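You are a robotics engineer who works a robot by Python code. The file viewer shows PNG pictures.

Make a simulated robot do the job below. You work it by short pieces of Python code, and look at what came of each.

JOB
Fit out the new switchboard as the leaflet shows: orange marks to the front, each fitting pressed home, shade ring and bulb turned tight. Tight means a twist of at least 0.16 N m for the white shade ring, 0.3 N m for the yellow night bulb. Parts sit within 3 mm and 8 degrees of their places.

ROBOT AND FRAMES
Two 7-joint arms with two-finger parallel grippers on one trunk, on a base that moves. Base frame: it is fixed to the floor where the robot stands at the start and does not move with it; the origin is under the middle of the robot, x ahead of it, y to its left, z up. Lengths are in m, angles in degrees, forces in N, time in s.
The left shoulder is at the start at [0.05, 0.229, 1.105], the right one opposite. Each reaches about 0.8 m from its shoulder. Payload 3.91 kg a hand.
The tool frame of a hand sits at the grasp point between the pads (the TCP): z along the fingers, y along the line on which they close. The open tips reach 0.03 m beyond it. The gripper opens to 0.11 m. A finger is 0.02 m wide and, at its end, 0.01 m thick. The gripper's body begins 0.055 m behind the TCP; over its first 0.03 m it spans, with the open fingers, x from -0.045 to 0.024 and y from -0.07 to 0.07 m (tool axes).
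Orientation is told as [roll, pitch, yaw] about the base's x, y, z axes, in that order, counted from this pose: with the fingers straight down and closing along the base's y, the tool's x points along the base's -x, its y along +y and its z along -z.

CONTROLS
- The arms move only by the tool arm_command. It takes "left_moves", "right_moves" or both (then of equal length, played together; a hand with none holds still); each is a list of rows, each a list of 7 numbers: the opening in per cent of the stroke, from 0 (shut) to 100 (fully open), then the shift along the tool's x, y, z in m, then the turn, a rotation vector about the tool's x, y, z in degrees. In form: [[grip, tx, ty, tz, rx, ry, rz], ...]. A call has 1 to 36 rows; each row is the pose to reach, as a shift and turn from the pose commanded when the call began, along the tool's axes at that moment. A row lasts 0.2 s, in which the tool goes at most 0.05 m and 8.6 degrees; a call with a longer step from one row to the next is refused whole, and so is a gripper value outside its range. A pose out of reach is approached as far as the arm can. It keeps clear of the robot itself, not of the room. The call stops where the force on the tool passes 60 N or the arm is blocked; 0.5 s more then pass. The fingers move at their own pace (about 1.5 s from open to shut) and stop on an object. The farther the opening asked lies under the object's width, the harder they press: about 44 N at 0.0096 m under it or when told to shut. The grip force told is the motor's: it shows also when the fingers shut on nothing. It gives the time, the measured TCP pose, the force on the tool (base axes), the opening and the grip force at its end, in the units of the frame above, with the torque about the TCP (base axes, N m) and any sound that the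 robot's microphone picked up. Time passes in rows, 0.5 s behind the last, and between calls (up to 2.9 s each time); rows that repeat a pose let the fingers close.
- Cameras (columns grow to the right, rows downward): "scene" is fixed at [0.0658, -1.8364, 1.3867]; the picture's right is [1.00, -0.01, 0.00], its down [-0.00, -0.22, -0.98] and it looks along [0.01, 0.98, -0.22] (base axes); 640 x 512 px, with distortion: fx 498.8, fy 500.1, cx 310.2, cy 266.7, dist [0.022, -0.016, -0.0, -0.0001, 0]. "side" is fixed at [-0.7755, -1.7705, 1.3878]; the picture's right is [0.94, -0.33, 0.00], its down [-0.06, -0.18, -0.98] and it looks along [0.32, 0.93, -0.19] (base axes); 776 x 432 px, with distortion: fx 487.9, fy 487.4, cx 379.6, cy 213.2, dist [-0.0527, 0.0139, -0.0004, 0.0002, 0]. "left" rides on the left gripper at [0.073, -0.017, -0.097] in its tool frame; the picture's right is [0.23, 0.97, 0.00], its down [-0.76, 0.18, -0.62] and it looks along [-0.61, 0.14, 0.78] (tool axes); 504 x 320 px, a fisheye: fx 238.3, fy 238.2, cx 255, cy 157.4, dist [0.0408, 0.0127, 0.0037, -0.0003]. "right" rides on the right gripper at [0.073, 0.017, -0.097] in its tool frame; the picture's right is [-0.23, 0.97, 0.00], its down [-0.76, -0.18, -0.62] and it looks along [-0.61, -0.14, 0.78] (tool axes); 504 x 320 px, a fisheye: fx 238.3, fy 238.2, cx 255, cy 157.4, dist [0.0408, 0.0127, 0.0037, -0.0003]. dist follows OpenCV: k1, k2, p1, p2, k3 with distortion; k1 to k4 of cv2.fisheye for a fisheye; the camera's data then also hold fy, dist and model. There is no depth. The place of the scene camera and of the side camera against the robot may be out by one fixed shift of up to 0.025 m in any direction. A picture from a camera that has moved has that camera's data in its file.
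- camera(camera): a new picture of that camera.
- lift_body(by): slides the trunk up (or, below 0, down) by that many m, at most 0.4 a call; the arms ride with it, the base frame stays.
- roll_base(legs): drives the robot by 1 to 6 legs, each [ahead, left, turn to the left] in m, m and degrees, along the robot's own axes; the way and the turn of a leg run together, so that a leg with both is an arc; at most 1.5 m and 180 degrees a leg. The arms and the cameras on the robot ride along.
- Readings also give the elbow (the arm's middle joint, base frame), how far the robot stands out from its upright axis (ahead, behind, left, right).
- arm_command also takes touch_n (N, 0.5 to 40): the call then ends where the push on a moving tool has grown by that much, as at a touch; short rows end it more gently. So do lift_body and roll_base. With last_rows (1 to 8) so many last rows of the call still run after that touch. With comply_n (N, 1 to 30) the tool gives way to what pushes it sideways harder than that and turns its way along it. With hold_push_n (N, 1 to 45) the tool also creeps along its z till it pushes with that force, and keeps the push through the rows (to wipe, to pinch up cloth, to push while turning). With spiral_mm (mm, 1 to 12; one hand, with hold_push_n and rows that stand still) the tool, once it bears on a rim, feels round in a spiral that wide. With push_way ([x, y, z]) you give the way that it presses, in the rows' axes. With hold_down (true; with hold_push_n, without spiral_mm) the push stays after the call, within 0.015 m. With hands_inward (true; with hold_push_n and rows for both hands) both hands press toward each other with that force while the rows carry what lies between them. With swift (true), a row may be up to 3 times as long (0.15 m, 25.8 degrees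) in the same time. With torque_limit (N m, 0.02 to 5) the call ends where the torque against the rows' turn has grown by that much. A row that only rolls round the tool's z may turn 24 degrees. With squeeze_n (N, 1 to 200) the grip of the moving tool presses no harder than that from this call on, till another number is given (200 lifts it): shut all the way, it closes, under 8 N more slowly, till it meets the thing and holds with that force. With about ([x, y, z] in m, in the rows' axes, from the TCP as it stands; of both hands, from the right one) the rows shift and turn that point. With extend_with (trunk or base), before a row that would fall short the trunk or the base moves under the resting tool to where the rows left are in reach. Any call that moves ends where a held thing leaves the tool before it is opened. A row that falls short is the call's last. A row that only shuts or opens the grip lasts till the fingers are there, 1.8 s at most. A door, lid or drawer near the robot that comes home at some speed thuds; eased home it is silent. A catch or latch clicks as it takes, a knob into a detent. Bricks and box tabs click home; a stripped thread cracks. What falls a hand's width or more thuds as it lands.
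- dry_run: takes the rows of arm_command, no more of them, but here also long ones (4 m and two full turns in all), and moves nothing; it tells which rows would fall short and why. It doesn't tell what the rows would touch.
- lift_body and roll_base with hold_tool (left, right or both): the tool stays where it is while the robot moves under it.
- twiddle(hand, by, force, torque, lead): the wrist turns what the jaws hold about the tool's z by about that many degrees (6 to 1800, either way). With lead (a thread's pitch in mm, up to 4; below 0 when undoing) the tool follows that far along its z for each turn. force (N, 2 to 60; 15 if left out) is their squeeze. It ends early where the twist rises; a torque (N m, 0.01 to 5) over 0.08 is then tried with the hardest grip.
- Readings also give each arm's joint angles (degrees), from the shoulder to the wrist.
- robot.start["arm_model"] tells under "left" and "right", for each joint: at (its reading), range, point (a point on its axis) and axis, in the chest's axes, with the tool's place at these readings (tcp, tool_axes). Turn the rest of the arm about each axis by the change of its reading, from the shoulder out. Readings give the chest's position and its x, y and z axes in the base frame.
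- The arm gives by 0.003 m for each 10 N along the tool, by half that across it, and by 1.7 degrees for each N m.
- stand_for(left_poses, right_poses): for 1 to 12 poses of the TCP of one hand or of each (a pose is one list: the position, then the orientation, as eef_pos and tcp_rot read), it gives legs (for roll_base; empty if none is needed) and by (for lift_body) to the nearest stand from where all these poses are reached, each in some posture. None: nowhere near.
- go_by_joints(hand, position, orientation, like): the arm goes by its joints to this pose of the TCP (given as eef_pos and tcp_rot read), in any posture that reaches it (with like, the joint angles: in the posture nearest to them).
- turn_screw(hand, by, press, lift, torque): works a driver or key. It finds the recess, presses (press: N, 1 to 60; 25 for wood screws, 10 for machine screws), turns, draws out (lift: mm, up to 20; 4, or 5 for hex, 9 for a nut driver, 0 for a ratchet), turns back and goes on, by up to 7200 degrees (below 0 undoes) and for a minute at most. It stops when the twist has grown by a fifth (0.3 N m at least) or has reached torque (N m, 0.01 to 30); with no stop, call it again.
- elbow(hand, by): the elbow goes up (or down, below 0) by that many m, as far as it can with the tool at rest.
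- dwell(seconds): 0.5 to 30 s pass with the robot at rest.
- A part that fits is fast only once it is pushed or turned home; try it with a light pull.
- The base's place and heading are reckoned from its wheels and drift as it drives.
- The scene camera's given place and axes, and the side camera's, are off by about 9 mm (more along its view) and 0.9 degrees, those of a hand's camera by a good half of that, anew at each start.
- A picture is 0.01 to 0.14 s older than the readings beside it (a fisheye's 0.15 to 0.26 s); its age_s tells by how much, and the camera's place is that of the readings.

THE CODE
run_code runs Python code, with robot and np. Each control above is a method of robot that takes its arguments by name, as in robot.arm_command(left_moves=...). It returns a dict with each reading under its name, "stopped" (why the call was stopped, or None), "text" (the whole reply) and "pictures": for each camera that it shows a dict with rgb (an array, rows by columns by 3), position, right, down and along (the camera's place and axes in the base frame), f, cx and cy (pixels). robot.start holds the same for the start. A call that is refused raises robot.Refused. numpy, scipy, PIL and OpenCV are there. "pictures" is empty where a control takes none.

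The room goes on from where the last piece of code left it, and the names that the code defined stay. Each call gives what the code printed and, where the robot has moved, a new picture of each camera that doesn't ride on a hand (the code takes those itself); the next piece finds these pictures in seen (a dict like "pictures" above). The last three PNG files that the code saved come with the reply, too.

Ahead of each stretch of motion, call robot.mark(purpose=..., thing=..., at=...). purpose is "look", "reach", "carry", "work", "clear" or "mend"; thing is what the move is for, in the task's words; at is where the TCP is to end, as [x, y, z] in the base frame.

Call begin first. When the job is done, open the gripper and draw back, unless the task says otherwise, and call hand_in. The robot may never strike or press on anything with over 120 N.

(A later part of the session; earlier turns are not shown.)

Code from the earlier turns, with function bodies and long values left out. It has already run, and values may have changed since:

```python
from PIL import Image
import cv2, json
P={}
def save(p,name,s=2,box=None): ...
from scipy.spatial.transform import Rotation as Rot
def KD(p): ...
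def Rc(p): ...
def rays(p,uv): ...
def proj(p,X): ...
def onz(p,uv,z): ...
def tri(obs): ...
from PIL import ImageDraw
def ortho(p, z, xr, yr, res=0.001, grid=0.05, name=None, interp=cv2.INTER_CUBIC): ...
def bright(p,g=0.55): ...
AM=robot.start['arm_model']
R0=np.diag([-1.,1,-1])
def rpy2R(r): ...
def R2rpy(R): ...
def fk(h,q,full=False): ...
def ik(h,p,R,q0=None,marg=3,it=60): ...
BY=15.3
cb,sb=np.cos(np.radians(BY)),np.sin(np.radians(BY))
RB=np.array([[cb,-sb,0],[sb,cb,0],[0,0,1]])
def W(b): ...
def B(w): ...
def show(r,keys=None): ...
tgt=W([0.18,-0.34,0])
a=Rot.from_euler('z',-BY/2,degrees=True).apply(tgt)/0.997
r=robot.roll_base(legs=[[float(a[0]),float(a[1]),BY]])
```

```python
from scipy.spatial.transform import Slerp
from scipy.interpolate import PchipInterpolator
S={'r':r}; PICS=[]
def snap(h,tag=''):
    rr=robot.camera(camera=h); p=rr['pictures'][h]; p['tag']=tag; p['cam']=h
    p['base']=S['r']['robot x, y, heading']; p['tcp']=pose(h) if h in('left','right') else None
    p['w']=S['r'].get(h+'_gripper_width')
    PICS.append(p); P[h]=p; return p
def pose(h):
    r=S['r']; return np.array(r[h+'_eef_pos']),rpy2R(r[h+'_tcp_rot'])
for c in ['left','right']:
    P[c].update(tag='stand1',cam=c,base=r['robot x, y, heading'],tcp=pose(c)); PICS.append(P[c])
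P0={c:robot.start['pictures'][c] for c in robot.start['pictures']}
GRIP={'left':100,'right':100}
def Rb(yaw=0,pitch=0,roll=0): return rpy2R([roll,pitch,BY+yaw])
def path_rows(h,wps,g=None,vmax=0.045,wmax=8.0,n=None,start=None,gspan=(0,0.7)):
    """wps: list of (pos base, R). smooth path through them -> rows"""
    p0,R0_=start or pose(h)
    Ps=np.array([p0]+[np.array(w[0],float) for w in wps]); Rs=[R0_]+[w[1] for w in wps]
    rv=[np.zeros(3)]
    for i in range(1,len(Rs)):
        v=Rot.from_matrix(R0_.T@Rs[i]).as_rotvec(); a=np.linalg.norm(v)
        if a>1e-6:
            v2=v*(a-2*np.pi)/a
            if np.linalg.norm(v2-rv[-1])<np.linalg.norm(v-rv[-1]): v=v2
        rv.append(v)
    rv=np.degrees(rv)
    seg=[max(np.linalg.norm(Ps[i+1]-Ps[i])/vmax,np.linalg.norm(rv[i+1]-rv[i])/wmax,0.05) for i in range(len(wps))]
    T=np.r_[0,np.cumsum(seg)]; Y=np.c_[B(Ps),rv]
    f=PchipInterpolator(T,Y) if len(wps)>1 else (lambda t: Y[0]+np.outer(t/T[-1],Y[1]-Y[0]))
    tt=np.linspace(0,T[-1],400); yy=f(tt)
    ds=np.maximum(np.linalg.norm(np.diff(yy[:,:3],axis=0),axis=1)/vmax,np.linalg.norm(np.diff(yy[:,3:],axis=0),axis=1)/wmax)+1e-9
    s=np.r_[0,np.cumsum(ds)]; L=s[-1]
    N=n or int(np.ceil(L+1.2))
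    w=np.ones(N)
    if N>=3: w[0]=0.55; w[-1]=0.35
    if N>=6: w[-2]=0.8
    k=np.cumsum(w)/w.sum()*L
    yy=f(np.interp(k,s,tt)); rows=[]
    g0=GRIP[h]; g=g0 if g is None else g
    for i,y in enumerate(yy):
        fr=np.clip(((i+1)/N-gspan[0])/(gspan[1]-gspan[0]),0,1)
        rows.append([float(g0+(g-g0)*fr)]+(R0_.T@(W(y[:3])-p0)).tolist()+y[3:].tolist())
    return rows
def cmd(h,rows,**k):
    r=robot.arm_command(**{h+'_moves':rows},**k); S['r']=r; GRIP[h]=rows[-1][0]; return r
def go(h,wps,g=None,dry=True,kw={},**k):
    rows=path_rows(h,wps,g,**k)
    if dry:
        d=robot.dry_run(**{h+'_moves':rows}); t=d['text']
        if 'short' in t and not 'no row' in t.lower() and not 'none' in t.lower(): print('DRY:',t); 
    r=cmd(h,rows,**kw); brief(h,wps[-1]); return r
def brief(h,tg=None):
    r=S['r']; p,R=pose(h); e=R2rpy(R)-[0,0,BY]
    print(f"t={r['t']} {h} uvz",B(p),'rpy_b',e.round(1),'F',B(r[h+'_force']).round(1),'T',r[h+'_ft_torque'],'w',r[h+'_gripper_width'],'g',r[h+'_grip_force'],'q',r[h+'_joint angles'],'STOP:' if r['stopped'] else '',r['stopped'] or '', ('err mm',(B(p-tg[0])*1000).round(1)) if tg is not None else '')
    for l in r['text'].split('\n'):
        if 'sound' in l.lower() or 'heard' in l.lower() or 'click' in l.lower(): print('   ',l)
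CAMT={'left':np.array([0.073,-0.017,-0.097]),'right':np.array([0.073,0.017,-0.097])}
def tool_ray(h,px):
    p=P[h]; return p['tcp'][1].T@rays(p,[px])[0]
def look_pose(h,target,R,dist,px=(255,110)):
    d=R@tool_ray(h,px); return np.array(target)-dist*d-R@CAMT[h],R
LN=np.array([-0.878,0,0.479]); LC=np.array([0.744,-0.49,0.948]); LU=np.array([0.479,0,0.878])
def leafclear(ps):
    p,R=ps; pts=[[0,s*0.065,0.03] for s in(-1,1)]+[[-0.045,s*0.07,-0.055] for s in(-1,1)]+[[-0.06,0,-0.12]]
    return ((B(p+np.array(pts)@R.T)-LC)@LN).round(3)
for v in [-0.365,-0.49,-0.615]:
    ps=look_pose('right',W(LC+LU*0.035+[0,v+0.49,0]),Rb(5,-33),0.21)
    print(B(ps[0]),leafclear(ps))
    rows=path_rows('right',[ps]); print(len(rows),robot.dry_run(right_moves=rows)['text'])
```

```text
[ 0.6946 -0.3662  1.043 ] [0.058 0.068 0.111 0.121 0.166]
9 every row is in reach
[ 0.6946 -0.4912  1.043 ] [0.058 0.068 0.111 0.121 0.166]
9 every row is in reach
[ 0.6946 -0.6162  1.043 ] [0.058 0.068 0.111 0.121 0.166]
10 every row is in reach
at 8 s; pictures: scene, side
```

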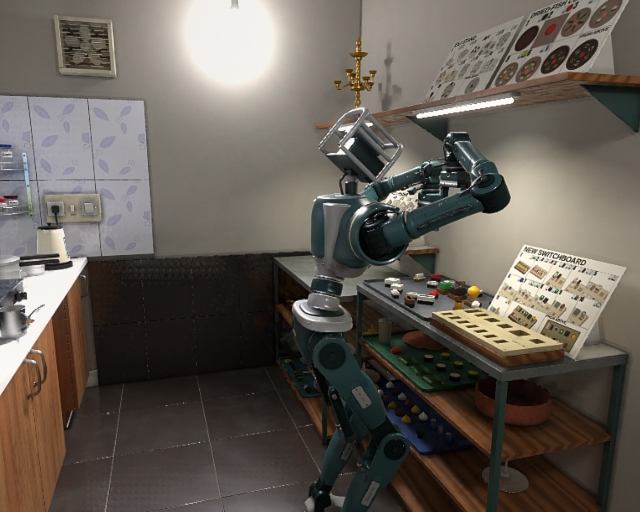

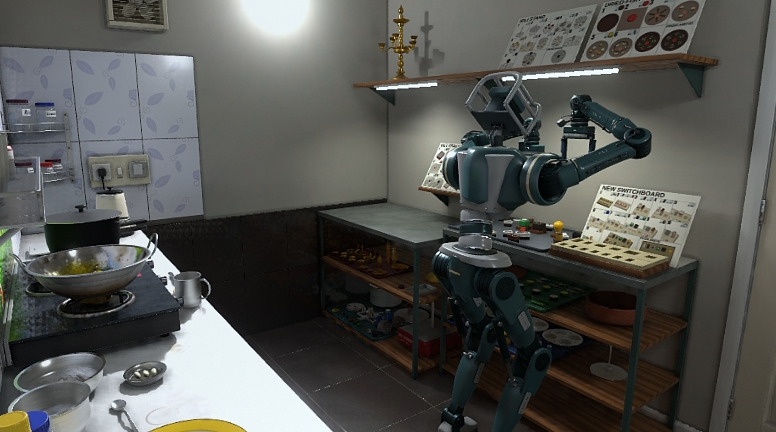

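```python
def dry(h,rows):
    t=robot.dry_run(**{h+'_moves':rows})['text']
    ok=t.startswith('every row is in reach')
    if not ok: print('DRY:',t)
    return ok
def go(h,wps,g=None,kw={},force=False,**k):
    rows=path_rows(h,wps,g,**k)
    if not dry(h,rows) and not force: raise RuntimeError('out of reach')
    r=cmd(h,rows,**kw); brief(h,wps[-1]); return r
def mark(purpose,thing,at): robot.mark(purpose=purpose,thing=thing,at=[float(x) for x in at])
def view(p,name,s=2.5,box=None): save(p['rgb'][::-1,::-1],name,s,box)
ps=look_pose('right',W(LC+LU*0.04+[0,0.11,0]),Rb(5,-33),0.20)
mark('look','leaflet',ps[0])
go('right',[ps])
p=snap('right','leaf1'); view(p,'r.png',3)
```

```text
t=10.6 right uvz [ 0.706  -0.3808  1.0421] rpy_b [ -0.  -32.8   5.2] F [-0.1  0.2 -0.3] T [0.04, 0.03, 0.03] w 0.1096 g 0.0 q [98.3, 29.5, -96.0, 93.2, -111.0, 69.7, -119.8]   ('err mm', array([ 0.4,  0.6, -0.2]))
at 11 s; pictures: scene, side, r.png
```

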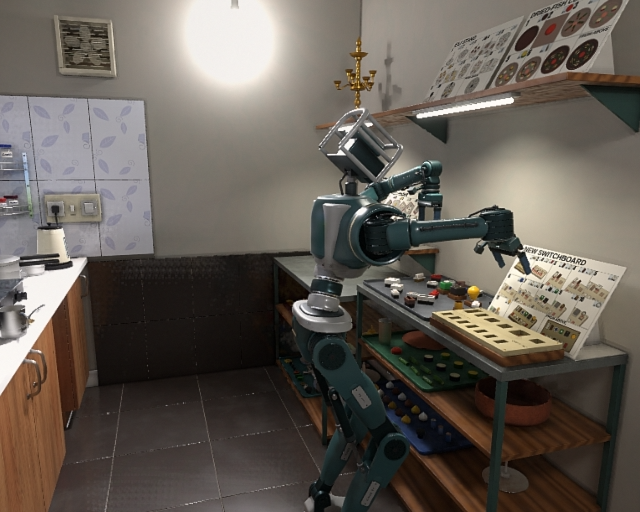

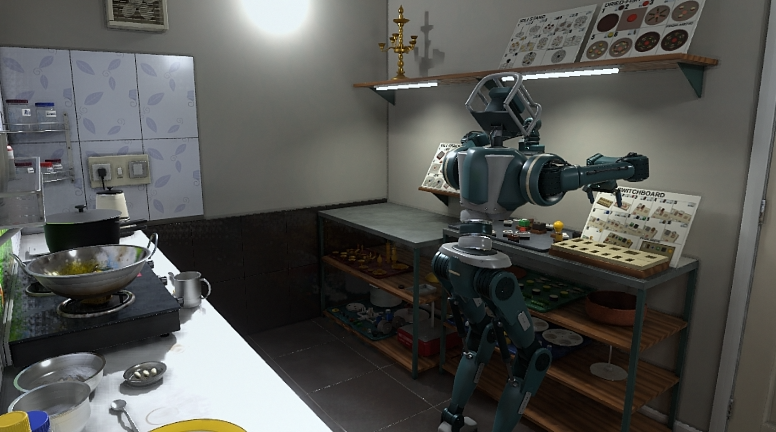

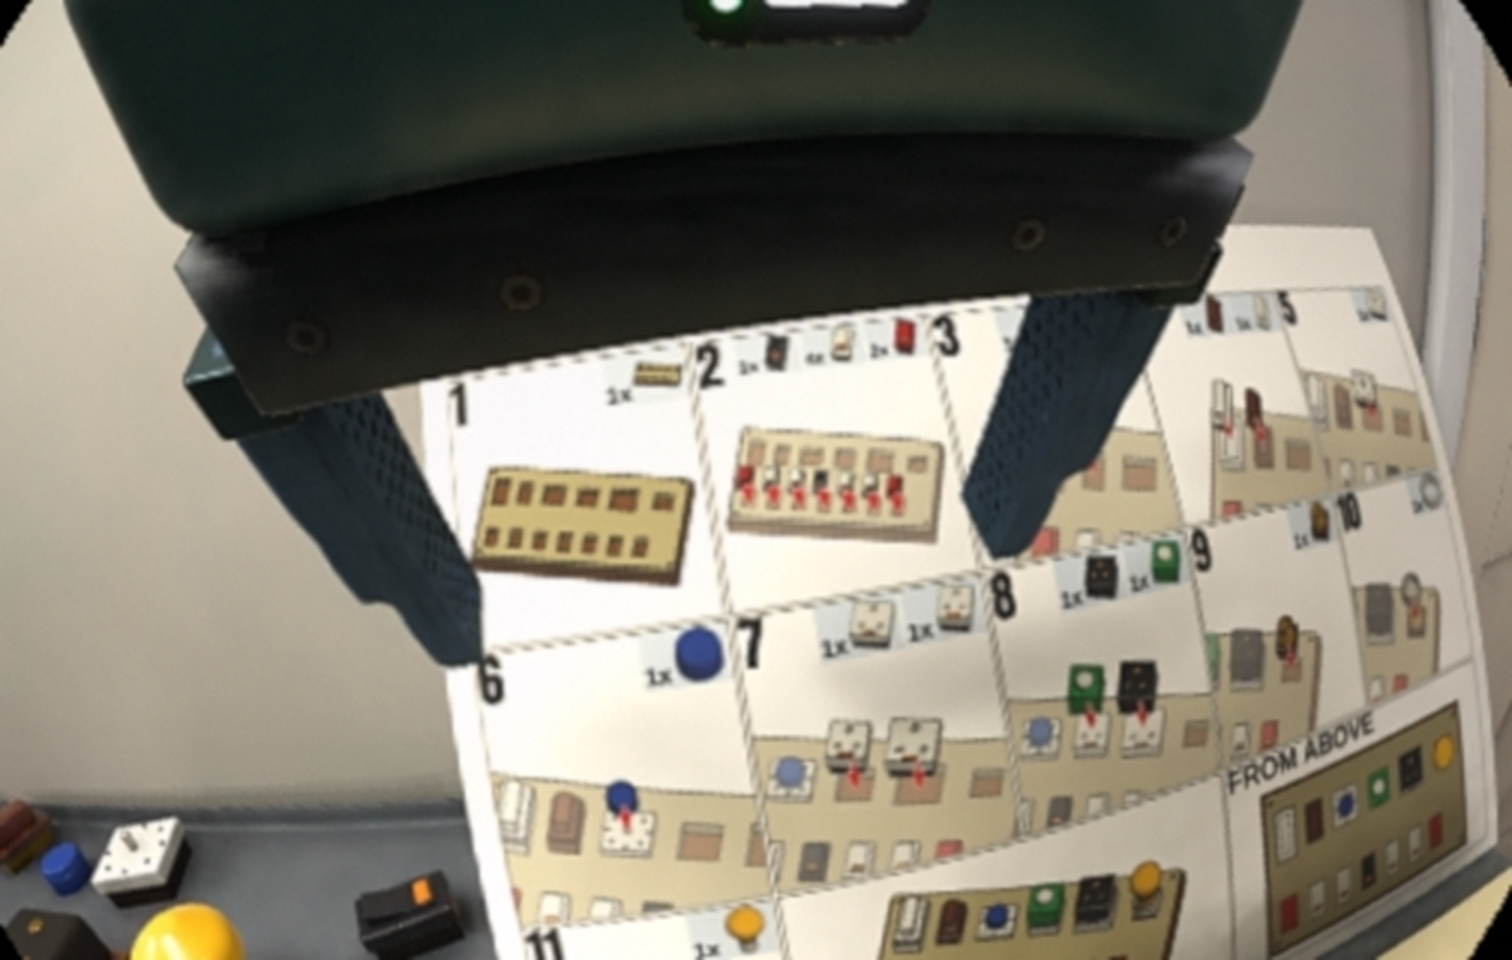

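```python
def leaf_rect(p,vr,sr,res=0.0003,name=None):
    vs=np.arange(vr[1],vr[0],-res); ss=np.arange(sr[1],sr[0],-res)
    Sg,V=np.meshgrid(ss,vs,indexing='ij')
    X=LC+Sg.ravel()[:,None]*LU; X[:,1]=V.ravel()
    uv=proj(p,W(X)).astype(np.float32)
    m=cv2.remap(p['rgb'],uv[:,0].reshape(V.shape),uv[:,1].reshape(V.shape),cv2.INTER_LANCZOS4)
    m=cv2.addWeighted(m,1.8,cv2.GaussianBlur(m,(0,0),0.0009/res),-0.8,0)
    if name: Image.fromarray(m).save(name)
    return m
def avg(h,n=5,tag=''):
    a=[snap(h,tag) for _ in range(n)]
    for _ in range(n-1): PICS.pop()
    p=a[0]; p['rgb']=np.mean([x['rgb'] for x in a],axis=0).round().astype(np.uint8); P[h]=p; return p
p1=avg('right',5,'leaf1')
leaf_rect(p1,(-0.54,-0.28),(-0.07,0.12),0.0002,'a.png')
ps=look_pose('right',W(LC+LU*0.035+[0,-0.085,0]),Rb(5,-33),0.195)
mark('look','leaflet',ps[0])
go('right',[ps])
p2=avg('right',5,'leaf2'); view(p2,'r.png',3)
leaf_rect(p2,(-0.71,-0.43),(-0.08,0.12),0.0002,'b.png');
```

```text
t=12.3 right uvz [ 0.7067 -0.5776  1.0351] rpy_b [  0.2 -33.    4.7] F [ 0.7 -0.3  0.1] T [-0.04, 0.01, -0.01] w 0.1096 g 0.1 q [96.3, 54.9, -95.4, 93.2, -104.3, 61.4, -145.3]   ('err mm', array([-0.6, -0.9, -0. ]))
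at 12 s; pictures: scene, side, a.png, r.png, b.png
```

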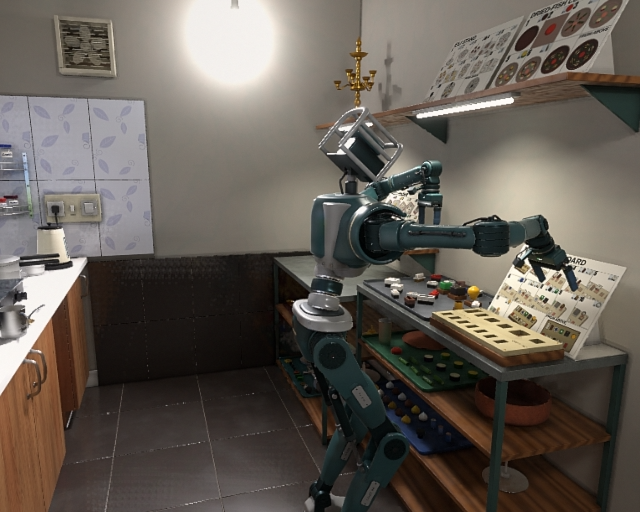

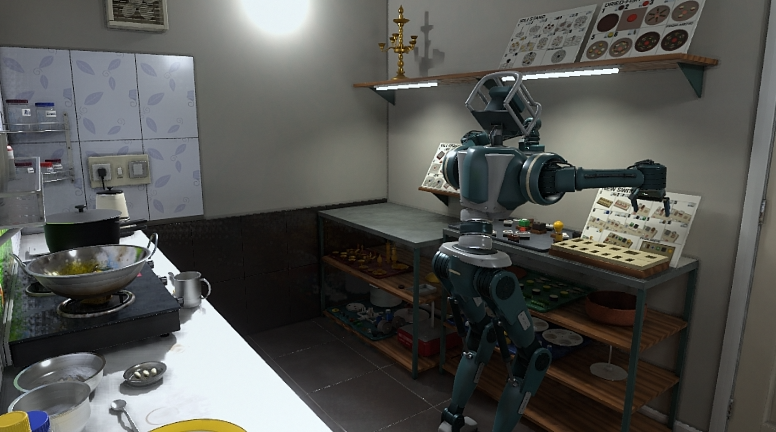

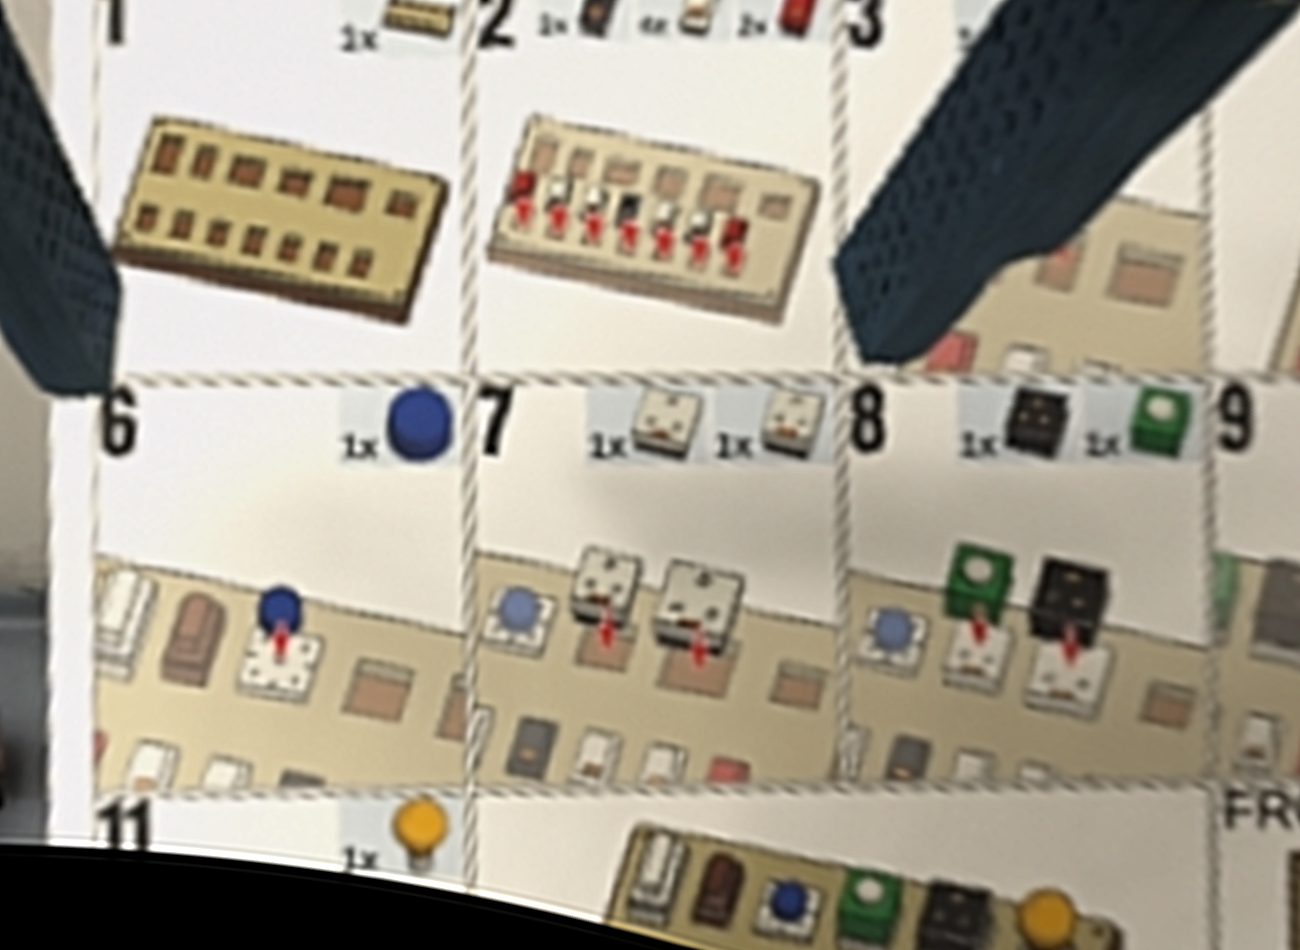

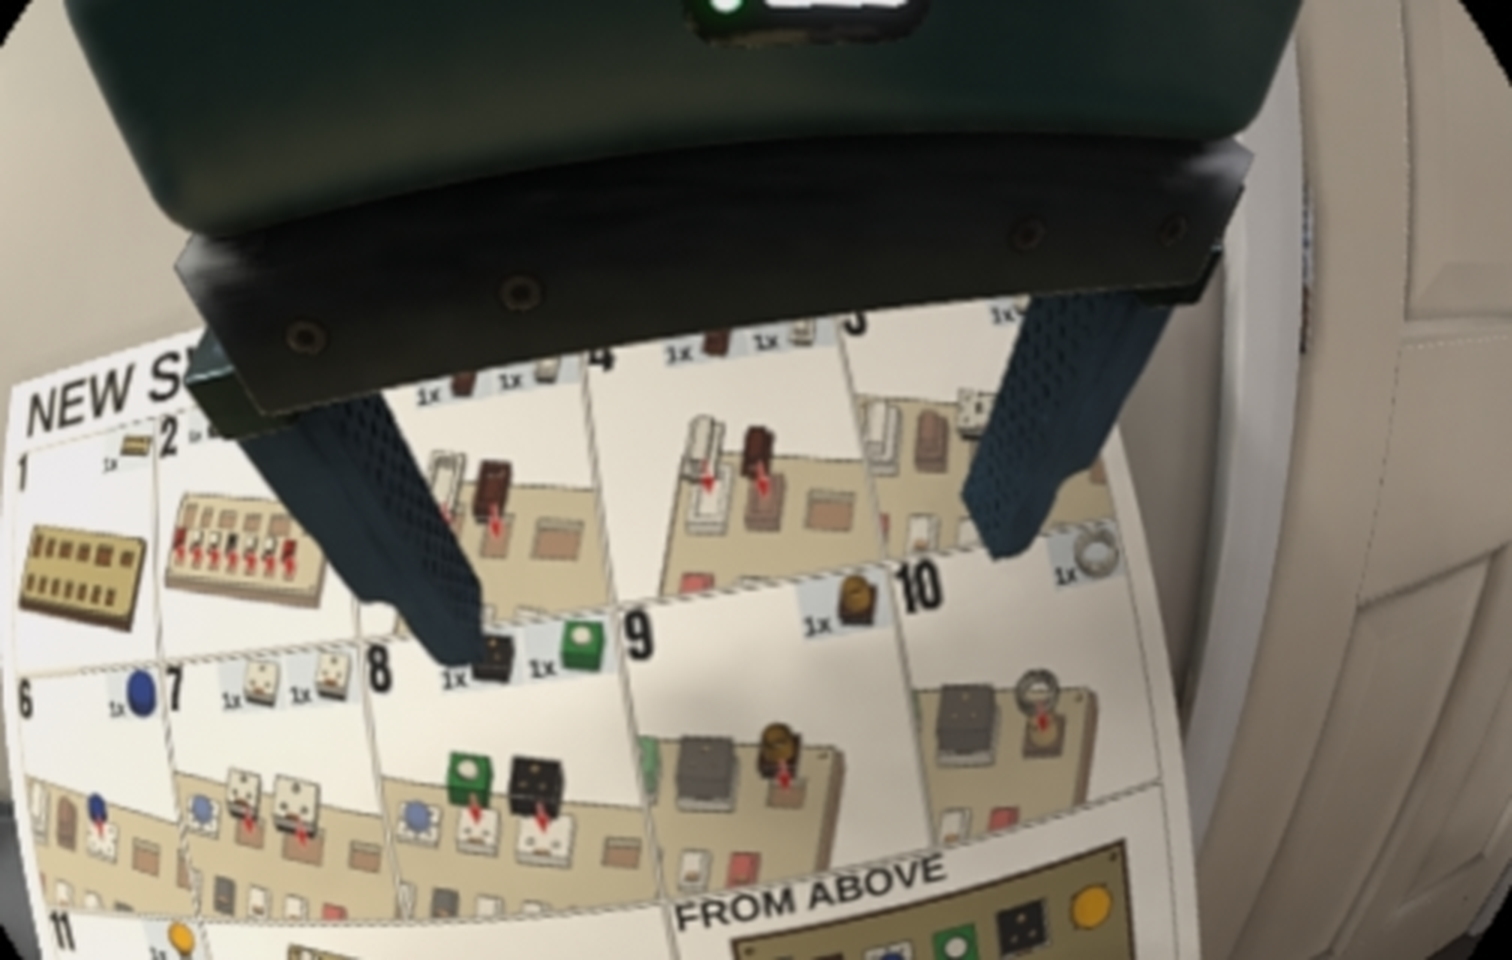

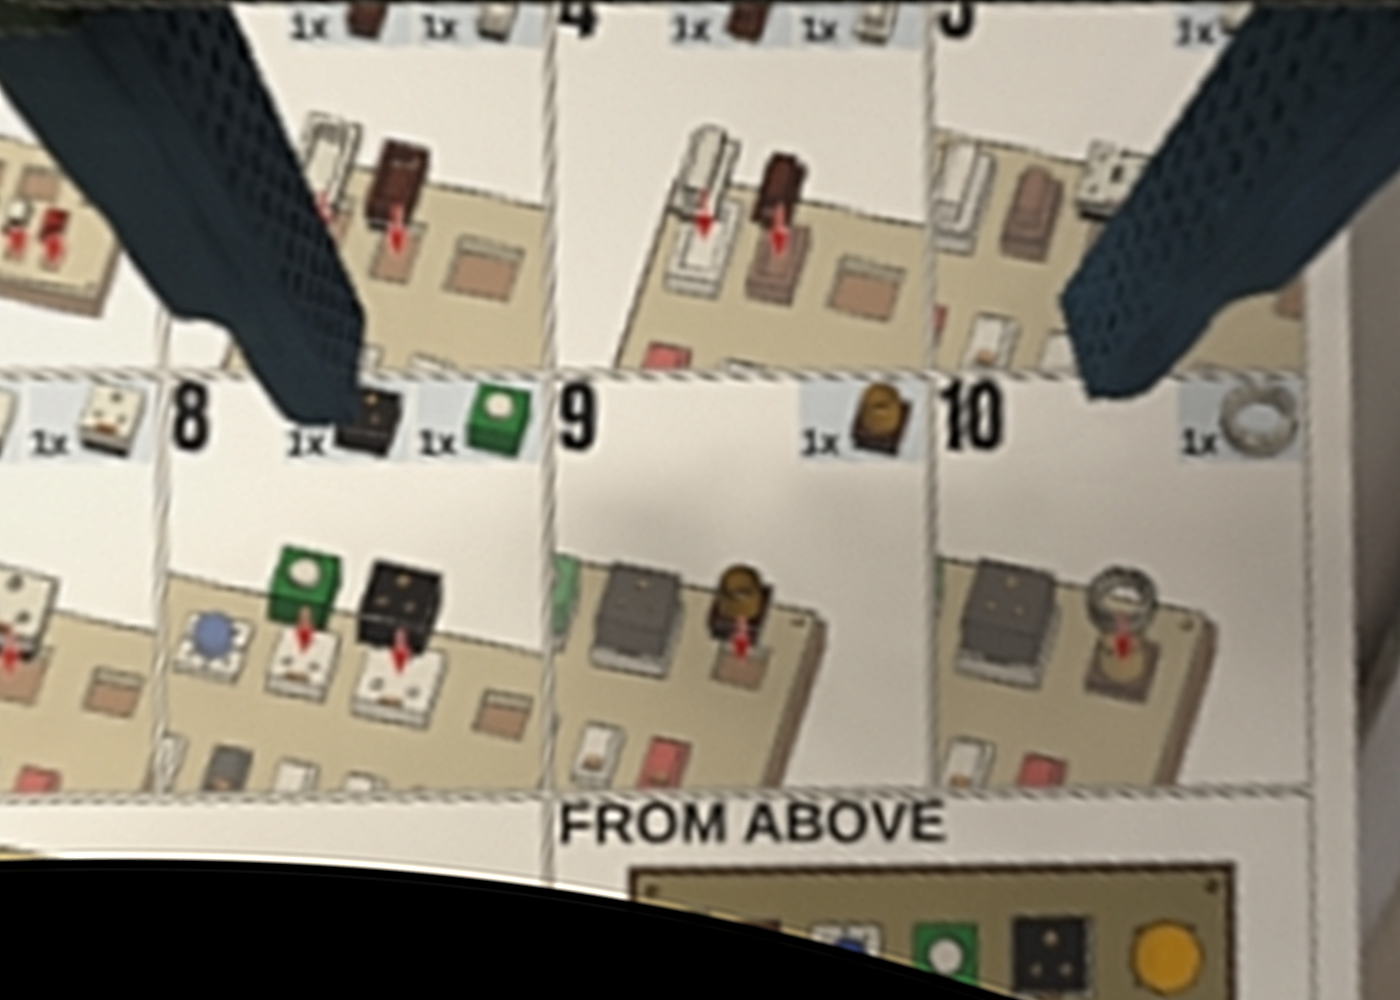

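```python
def ortho(p,z,ur,vr,res=0.001,grid=0.05,name=None,sharp=0,gam=1.0):
    xs=np.arange(ur[1],ur[0],-res); ys=np.arange(vr[1],vr[0],-res)
    X,Y=np.meshgrid(xs,ys,indexing='ij')
    uv=proj(p,W(np.c_[X.ravel(),Y.ravel(),np.full(X.size,z)])).astype(np.float32)
    m=cv2.remap(p['rgb'],uv[:,0].reshape(X.shape),uv[:,1].reshape(X.shape),cv2.INTER_CUBIC)
    if gam!=1: m=(255*(m/255.)**gam).astype(np.uint8)
    im=Image.fromarray(m); d=ImageDraw.Draw(im)
    if grid:
        for x in np.arange(np.ceil(ur[0]/grid)*grid,ur[1],grid):
            v=(ur[1]-x)/res; d.text((2,v-5),f'{x:.3f}',fill=(0,255,255))
            for y in np.arange(np.ceil(vr[0]/grid)*grid,vr[1],grid):
                u=(vr[1]-y)/res; d.line([(u-2,v),(u+2,v)],fill=(0,255,255)); d.line([(u,v-2),(u,v+2)],fill=(0,255,255))
        for y in np.arange(np.ceil(vr[0]/grid)*grid,vr[1],grid):
            u=(vr[1]-y)/res; d.text((u-14,2),f'{y:.3f}',fill=(0,255,255))
    if name: im.save(name)
    return im
leaf_rect(p1,(-0.70,-0.45),(-0.15,-0.03),0.0002,'a.png')
PL1,PR1=PICS[0],PICS[1]
ortho(PL1,0.84,(0.4,0.9),(-0.4,0.36),0.0005,name='b.png')
ortho(PR1,0.84,(0.4,0.9),(-0.75,0.36),0.0007,name='c.png')
def ro(x,y,s=2): return (503-((x+0.5)/s-0.5),319-((y+0.5)/s-0.5))
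for nm,a,b in [('red1',(405,435),(158,488)),('sw',(364,520),(145,562)),('sw2',(297,562),(110,610)),('sockS',(245,500),(65,578)),('green',(363,327),(118,418)),('knob',(406,292),(142,377)),('reg',(461,291),(178,362)),('carrB',(366,272),(110,372)),('holder',(646,492),(320,470)),('blackplug',(447,340),(169,405)),('B1',(742,505),(402,457)),('B5',(935,508),(604,400)),('carrW',(207,320),(8,455)),('boardTL',(710,450),(373,422))]:
    X,e=tri([(PL1,ro(*a)),(PR1,ro(*b))]); print(nm,B(X),np.round(e,4))
```

```text
red1 [ 0.6336 -0.0146  0.8386] [0.0024 0.0024]
sw [ 0.541  -0.001   0.8411] [0.0016 0.0016]
sw2 [0.4871 0.0448 0.8478] [0.0016 0.0016]
sockS [0.5264 0.1099 0.8584] [0.0025 0.0025]
green [0.7622 0.0781 0.8268] [0.0015 0.0015]
knob [0.8226 0.0415 0.8306] [0.0023 0.0023]
reg [ 0.8265 -0.0281  0.84  ] [0.0019 0.0019]
carrB [0.839  0.0993 0.8407] [0.0024 0.0024]
holder [ 0.6018 -0.2427  0.867 ] [0.0027 0.0027]
blackplug [ 0.7424 -0.0326  0.855 ] [0.0025 0.0025]
B1 [ 0.5971 -0.3347  0.8652] [0.0018 0.0018]
B5 [ 0.6004 -0.572   0.866 ] [0.0018 0.0018]
carrW [0.7251 0.281  0.845 ] [0.0028 0.0028]
boardTL [ 0.6531 -0.3089  0.8564] [0.0014 0.0014]
at 12 s; pictures: a.png, b.png, c.png
```

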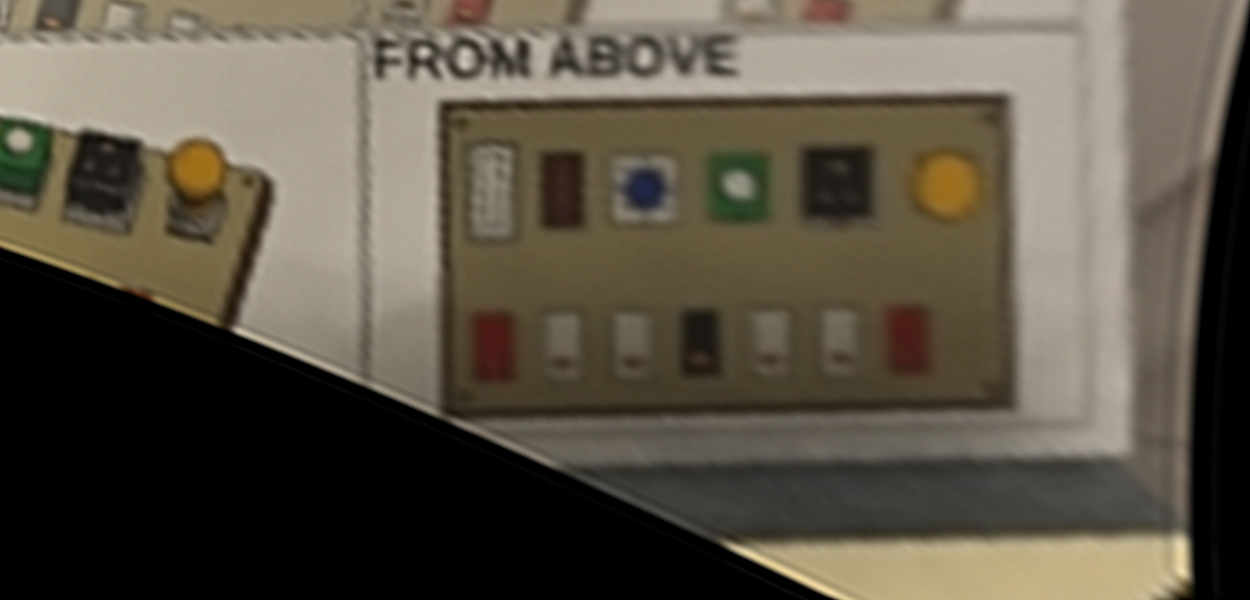

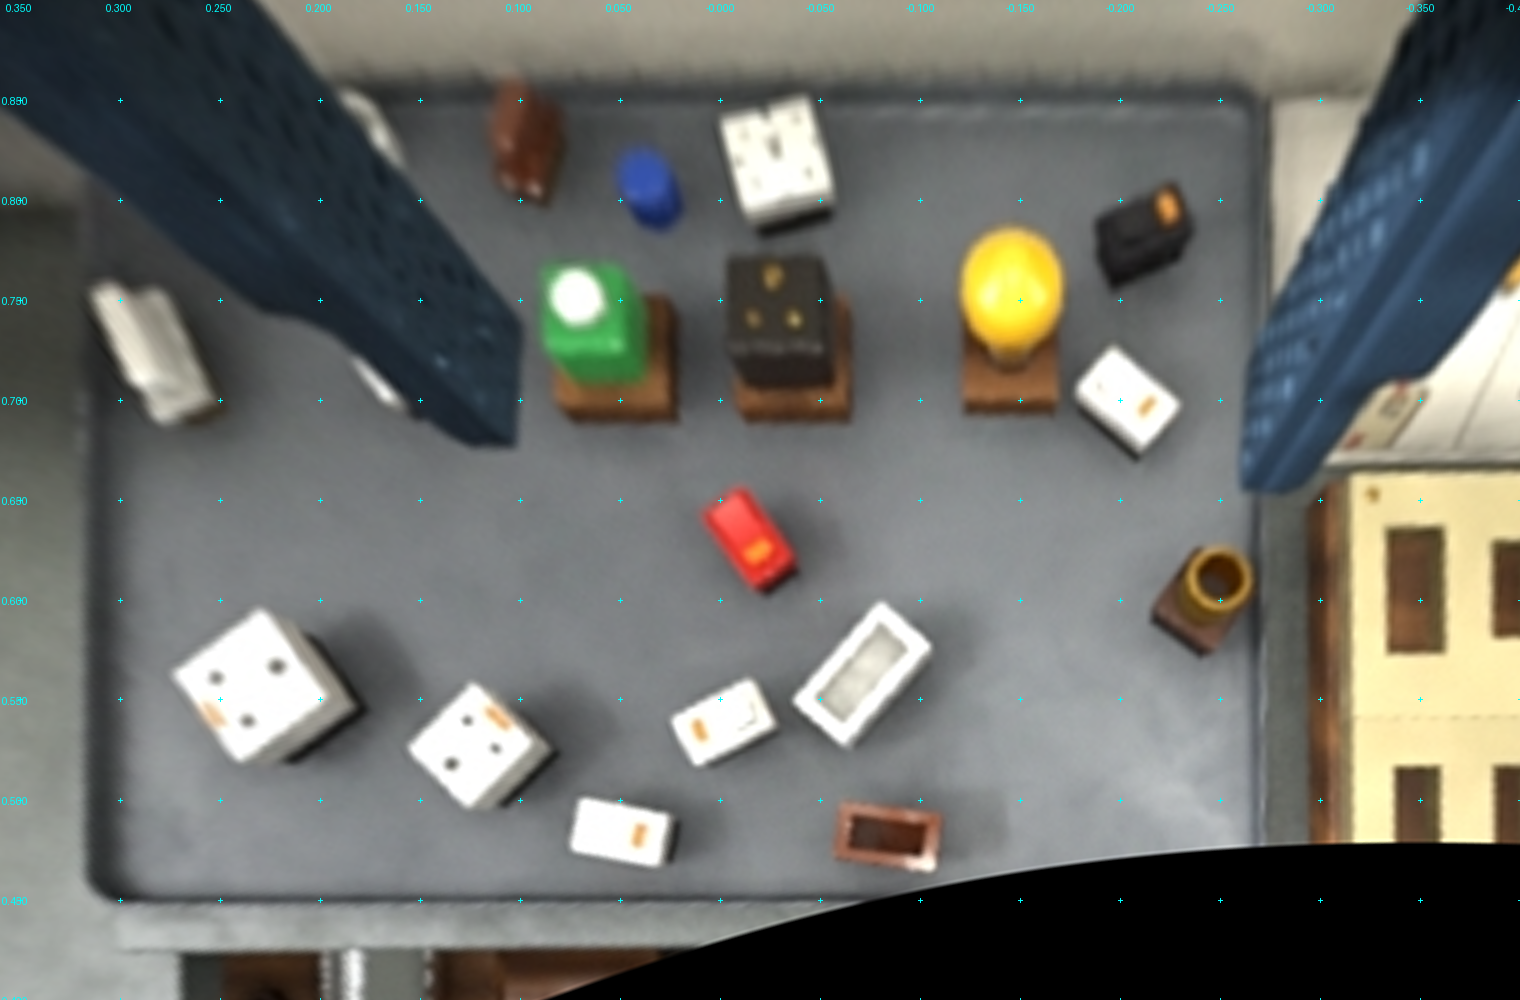

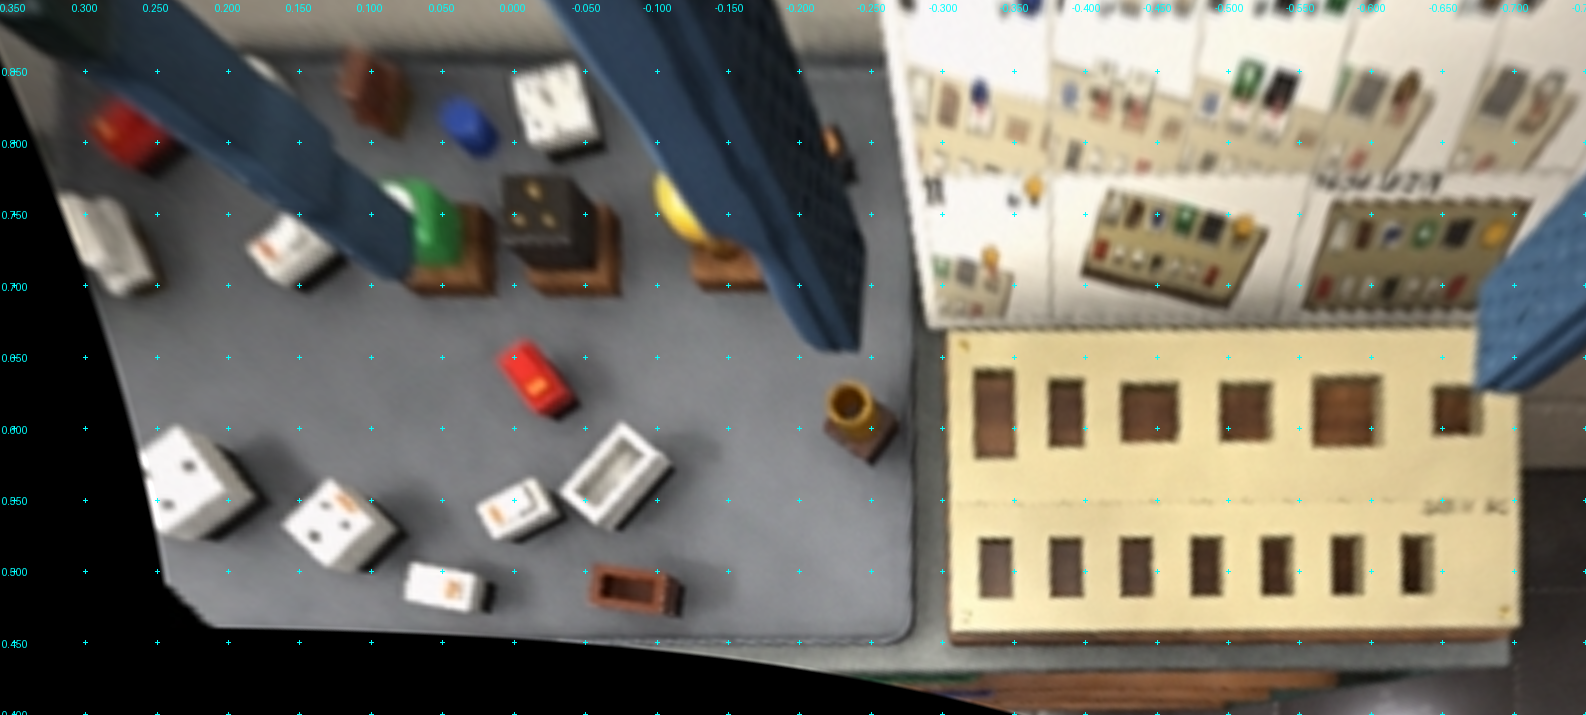

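```python
print('floor line',B(onz(PR1,[ro(866,345),ro(800,371),ro(700,402),ro(900,385)],0.0)))
print('floor line0',B(onz(P0['right'] if 'right' in P0 else PR1,[(0,0)],0.0)) if 'right' in P0 else '')
sc=snap('scene'); sd=snap('side')
save(bright(sc,0.7),'a.png',7,(400,150,600,300))
save(bright(sd,0.7),'b.png',7,(540,120,720,240))
save(bright(P0['scene'],0.7),'c.png',8,(330,140,440,250))
for nm,a,b in [('shelf front-left',(318,126),(355,86)),('room corner low',(359,250),(388,200)),('bracket',(447,143),(505,101))]:
    X,e=tri([(P0['scene'],a),(P0['side'],b)]); print(nm,B(X),e)
```

```text
floor line [[ 0.8597 -2.1329  0.    ]
 [ 0.8659 -1.7111  0.    ]
 [ 0.8899 -1.2423  0.    ]
 [ 0.64   -2.1581  0.    ]]
floor line0 [[-0.7807 -1.4647  0.    ]]
shelf front-left [0.4978 1.2798 1.5905] [0.02126601053740946, 0.021266010537409695]
room corner low [0.8092 1.3391 0.7945] [0.02821007421610219, 0.028210074216102027]
bracket [0.8064 0.2806 1.4685] [0.02371213474527872, 0.023712134745278685]
at 12 s; pictures: a.png, b.png, c.png
```

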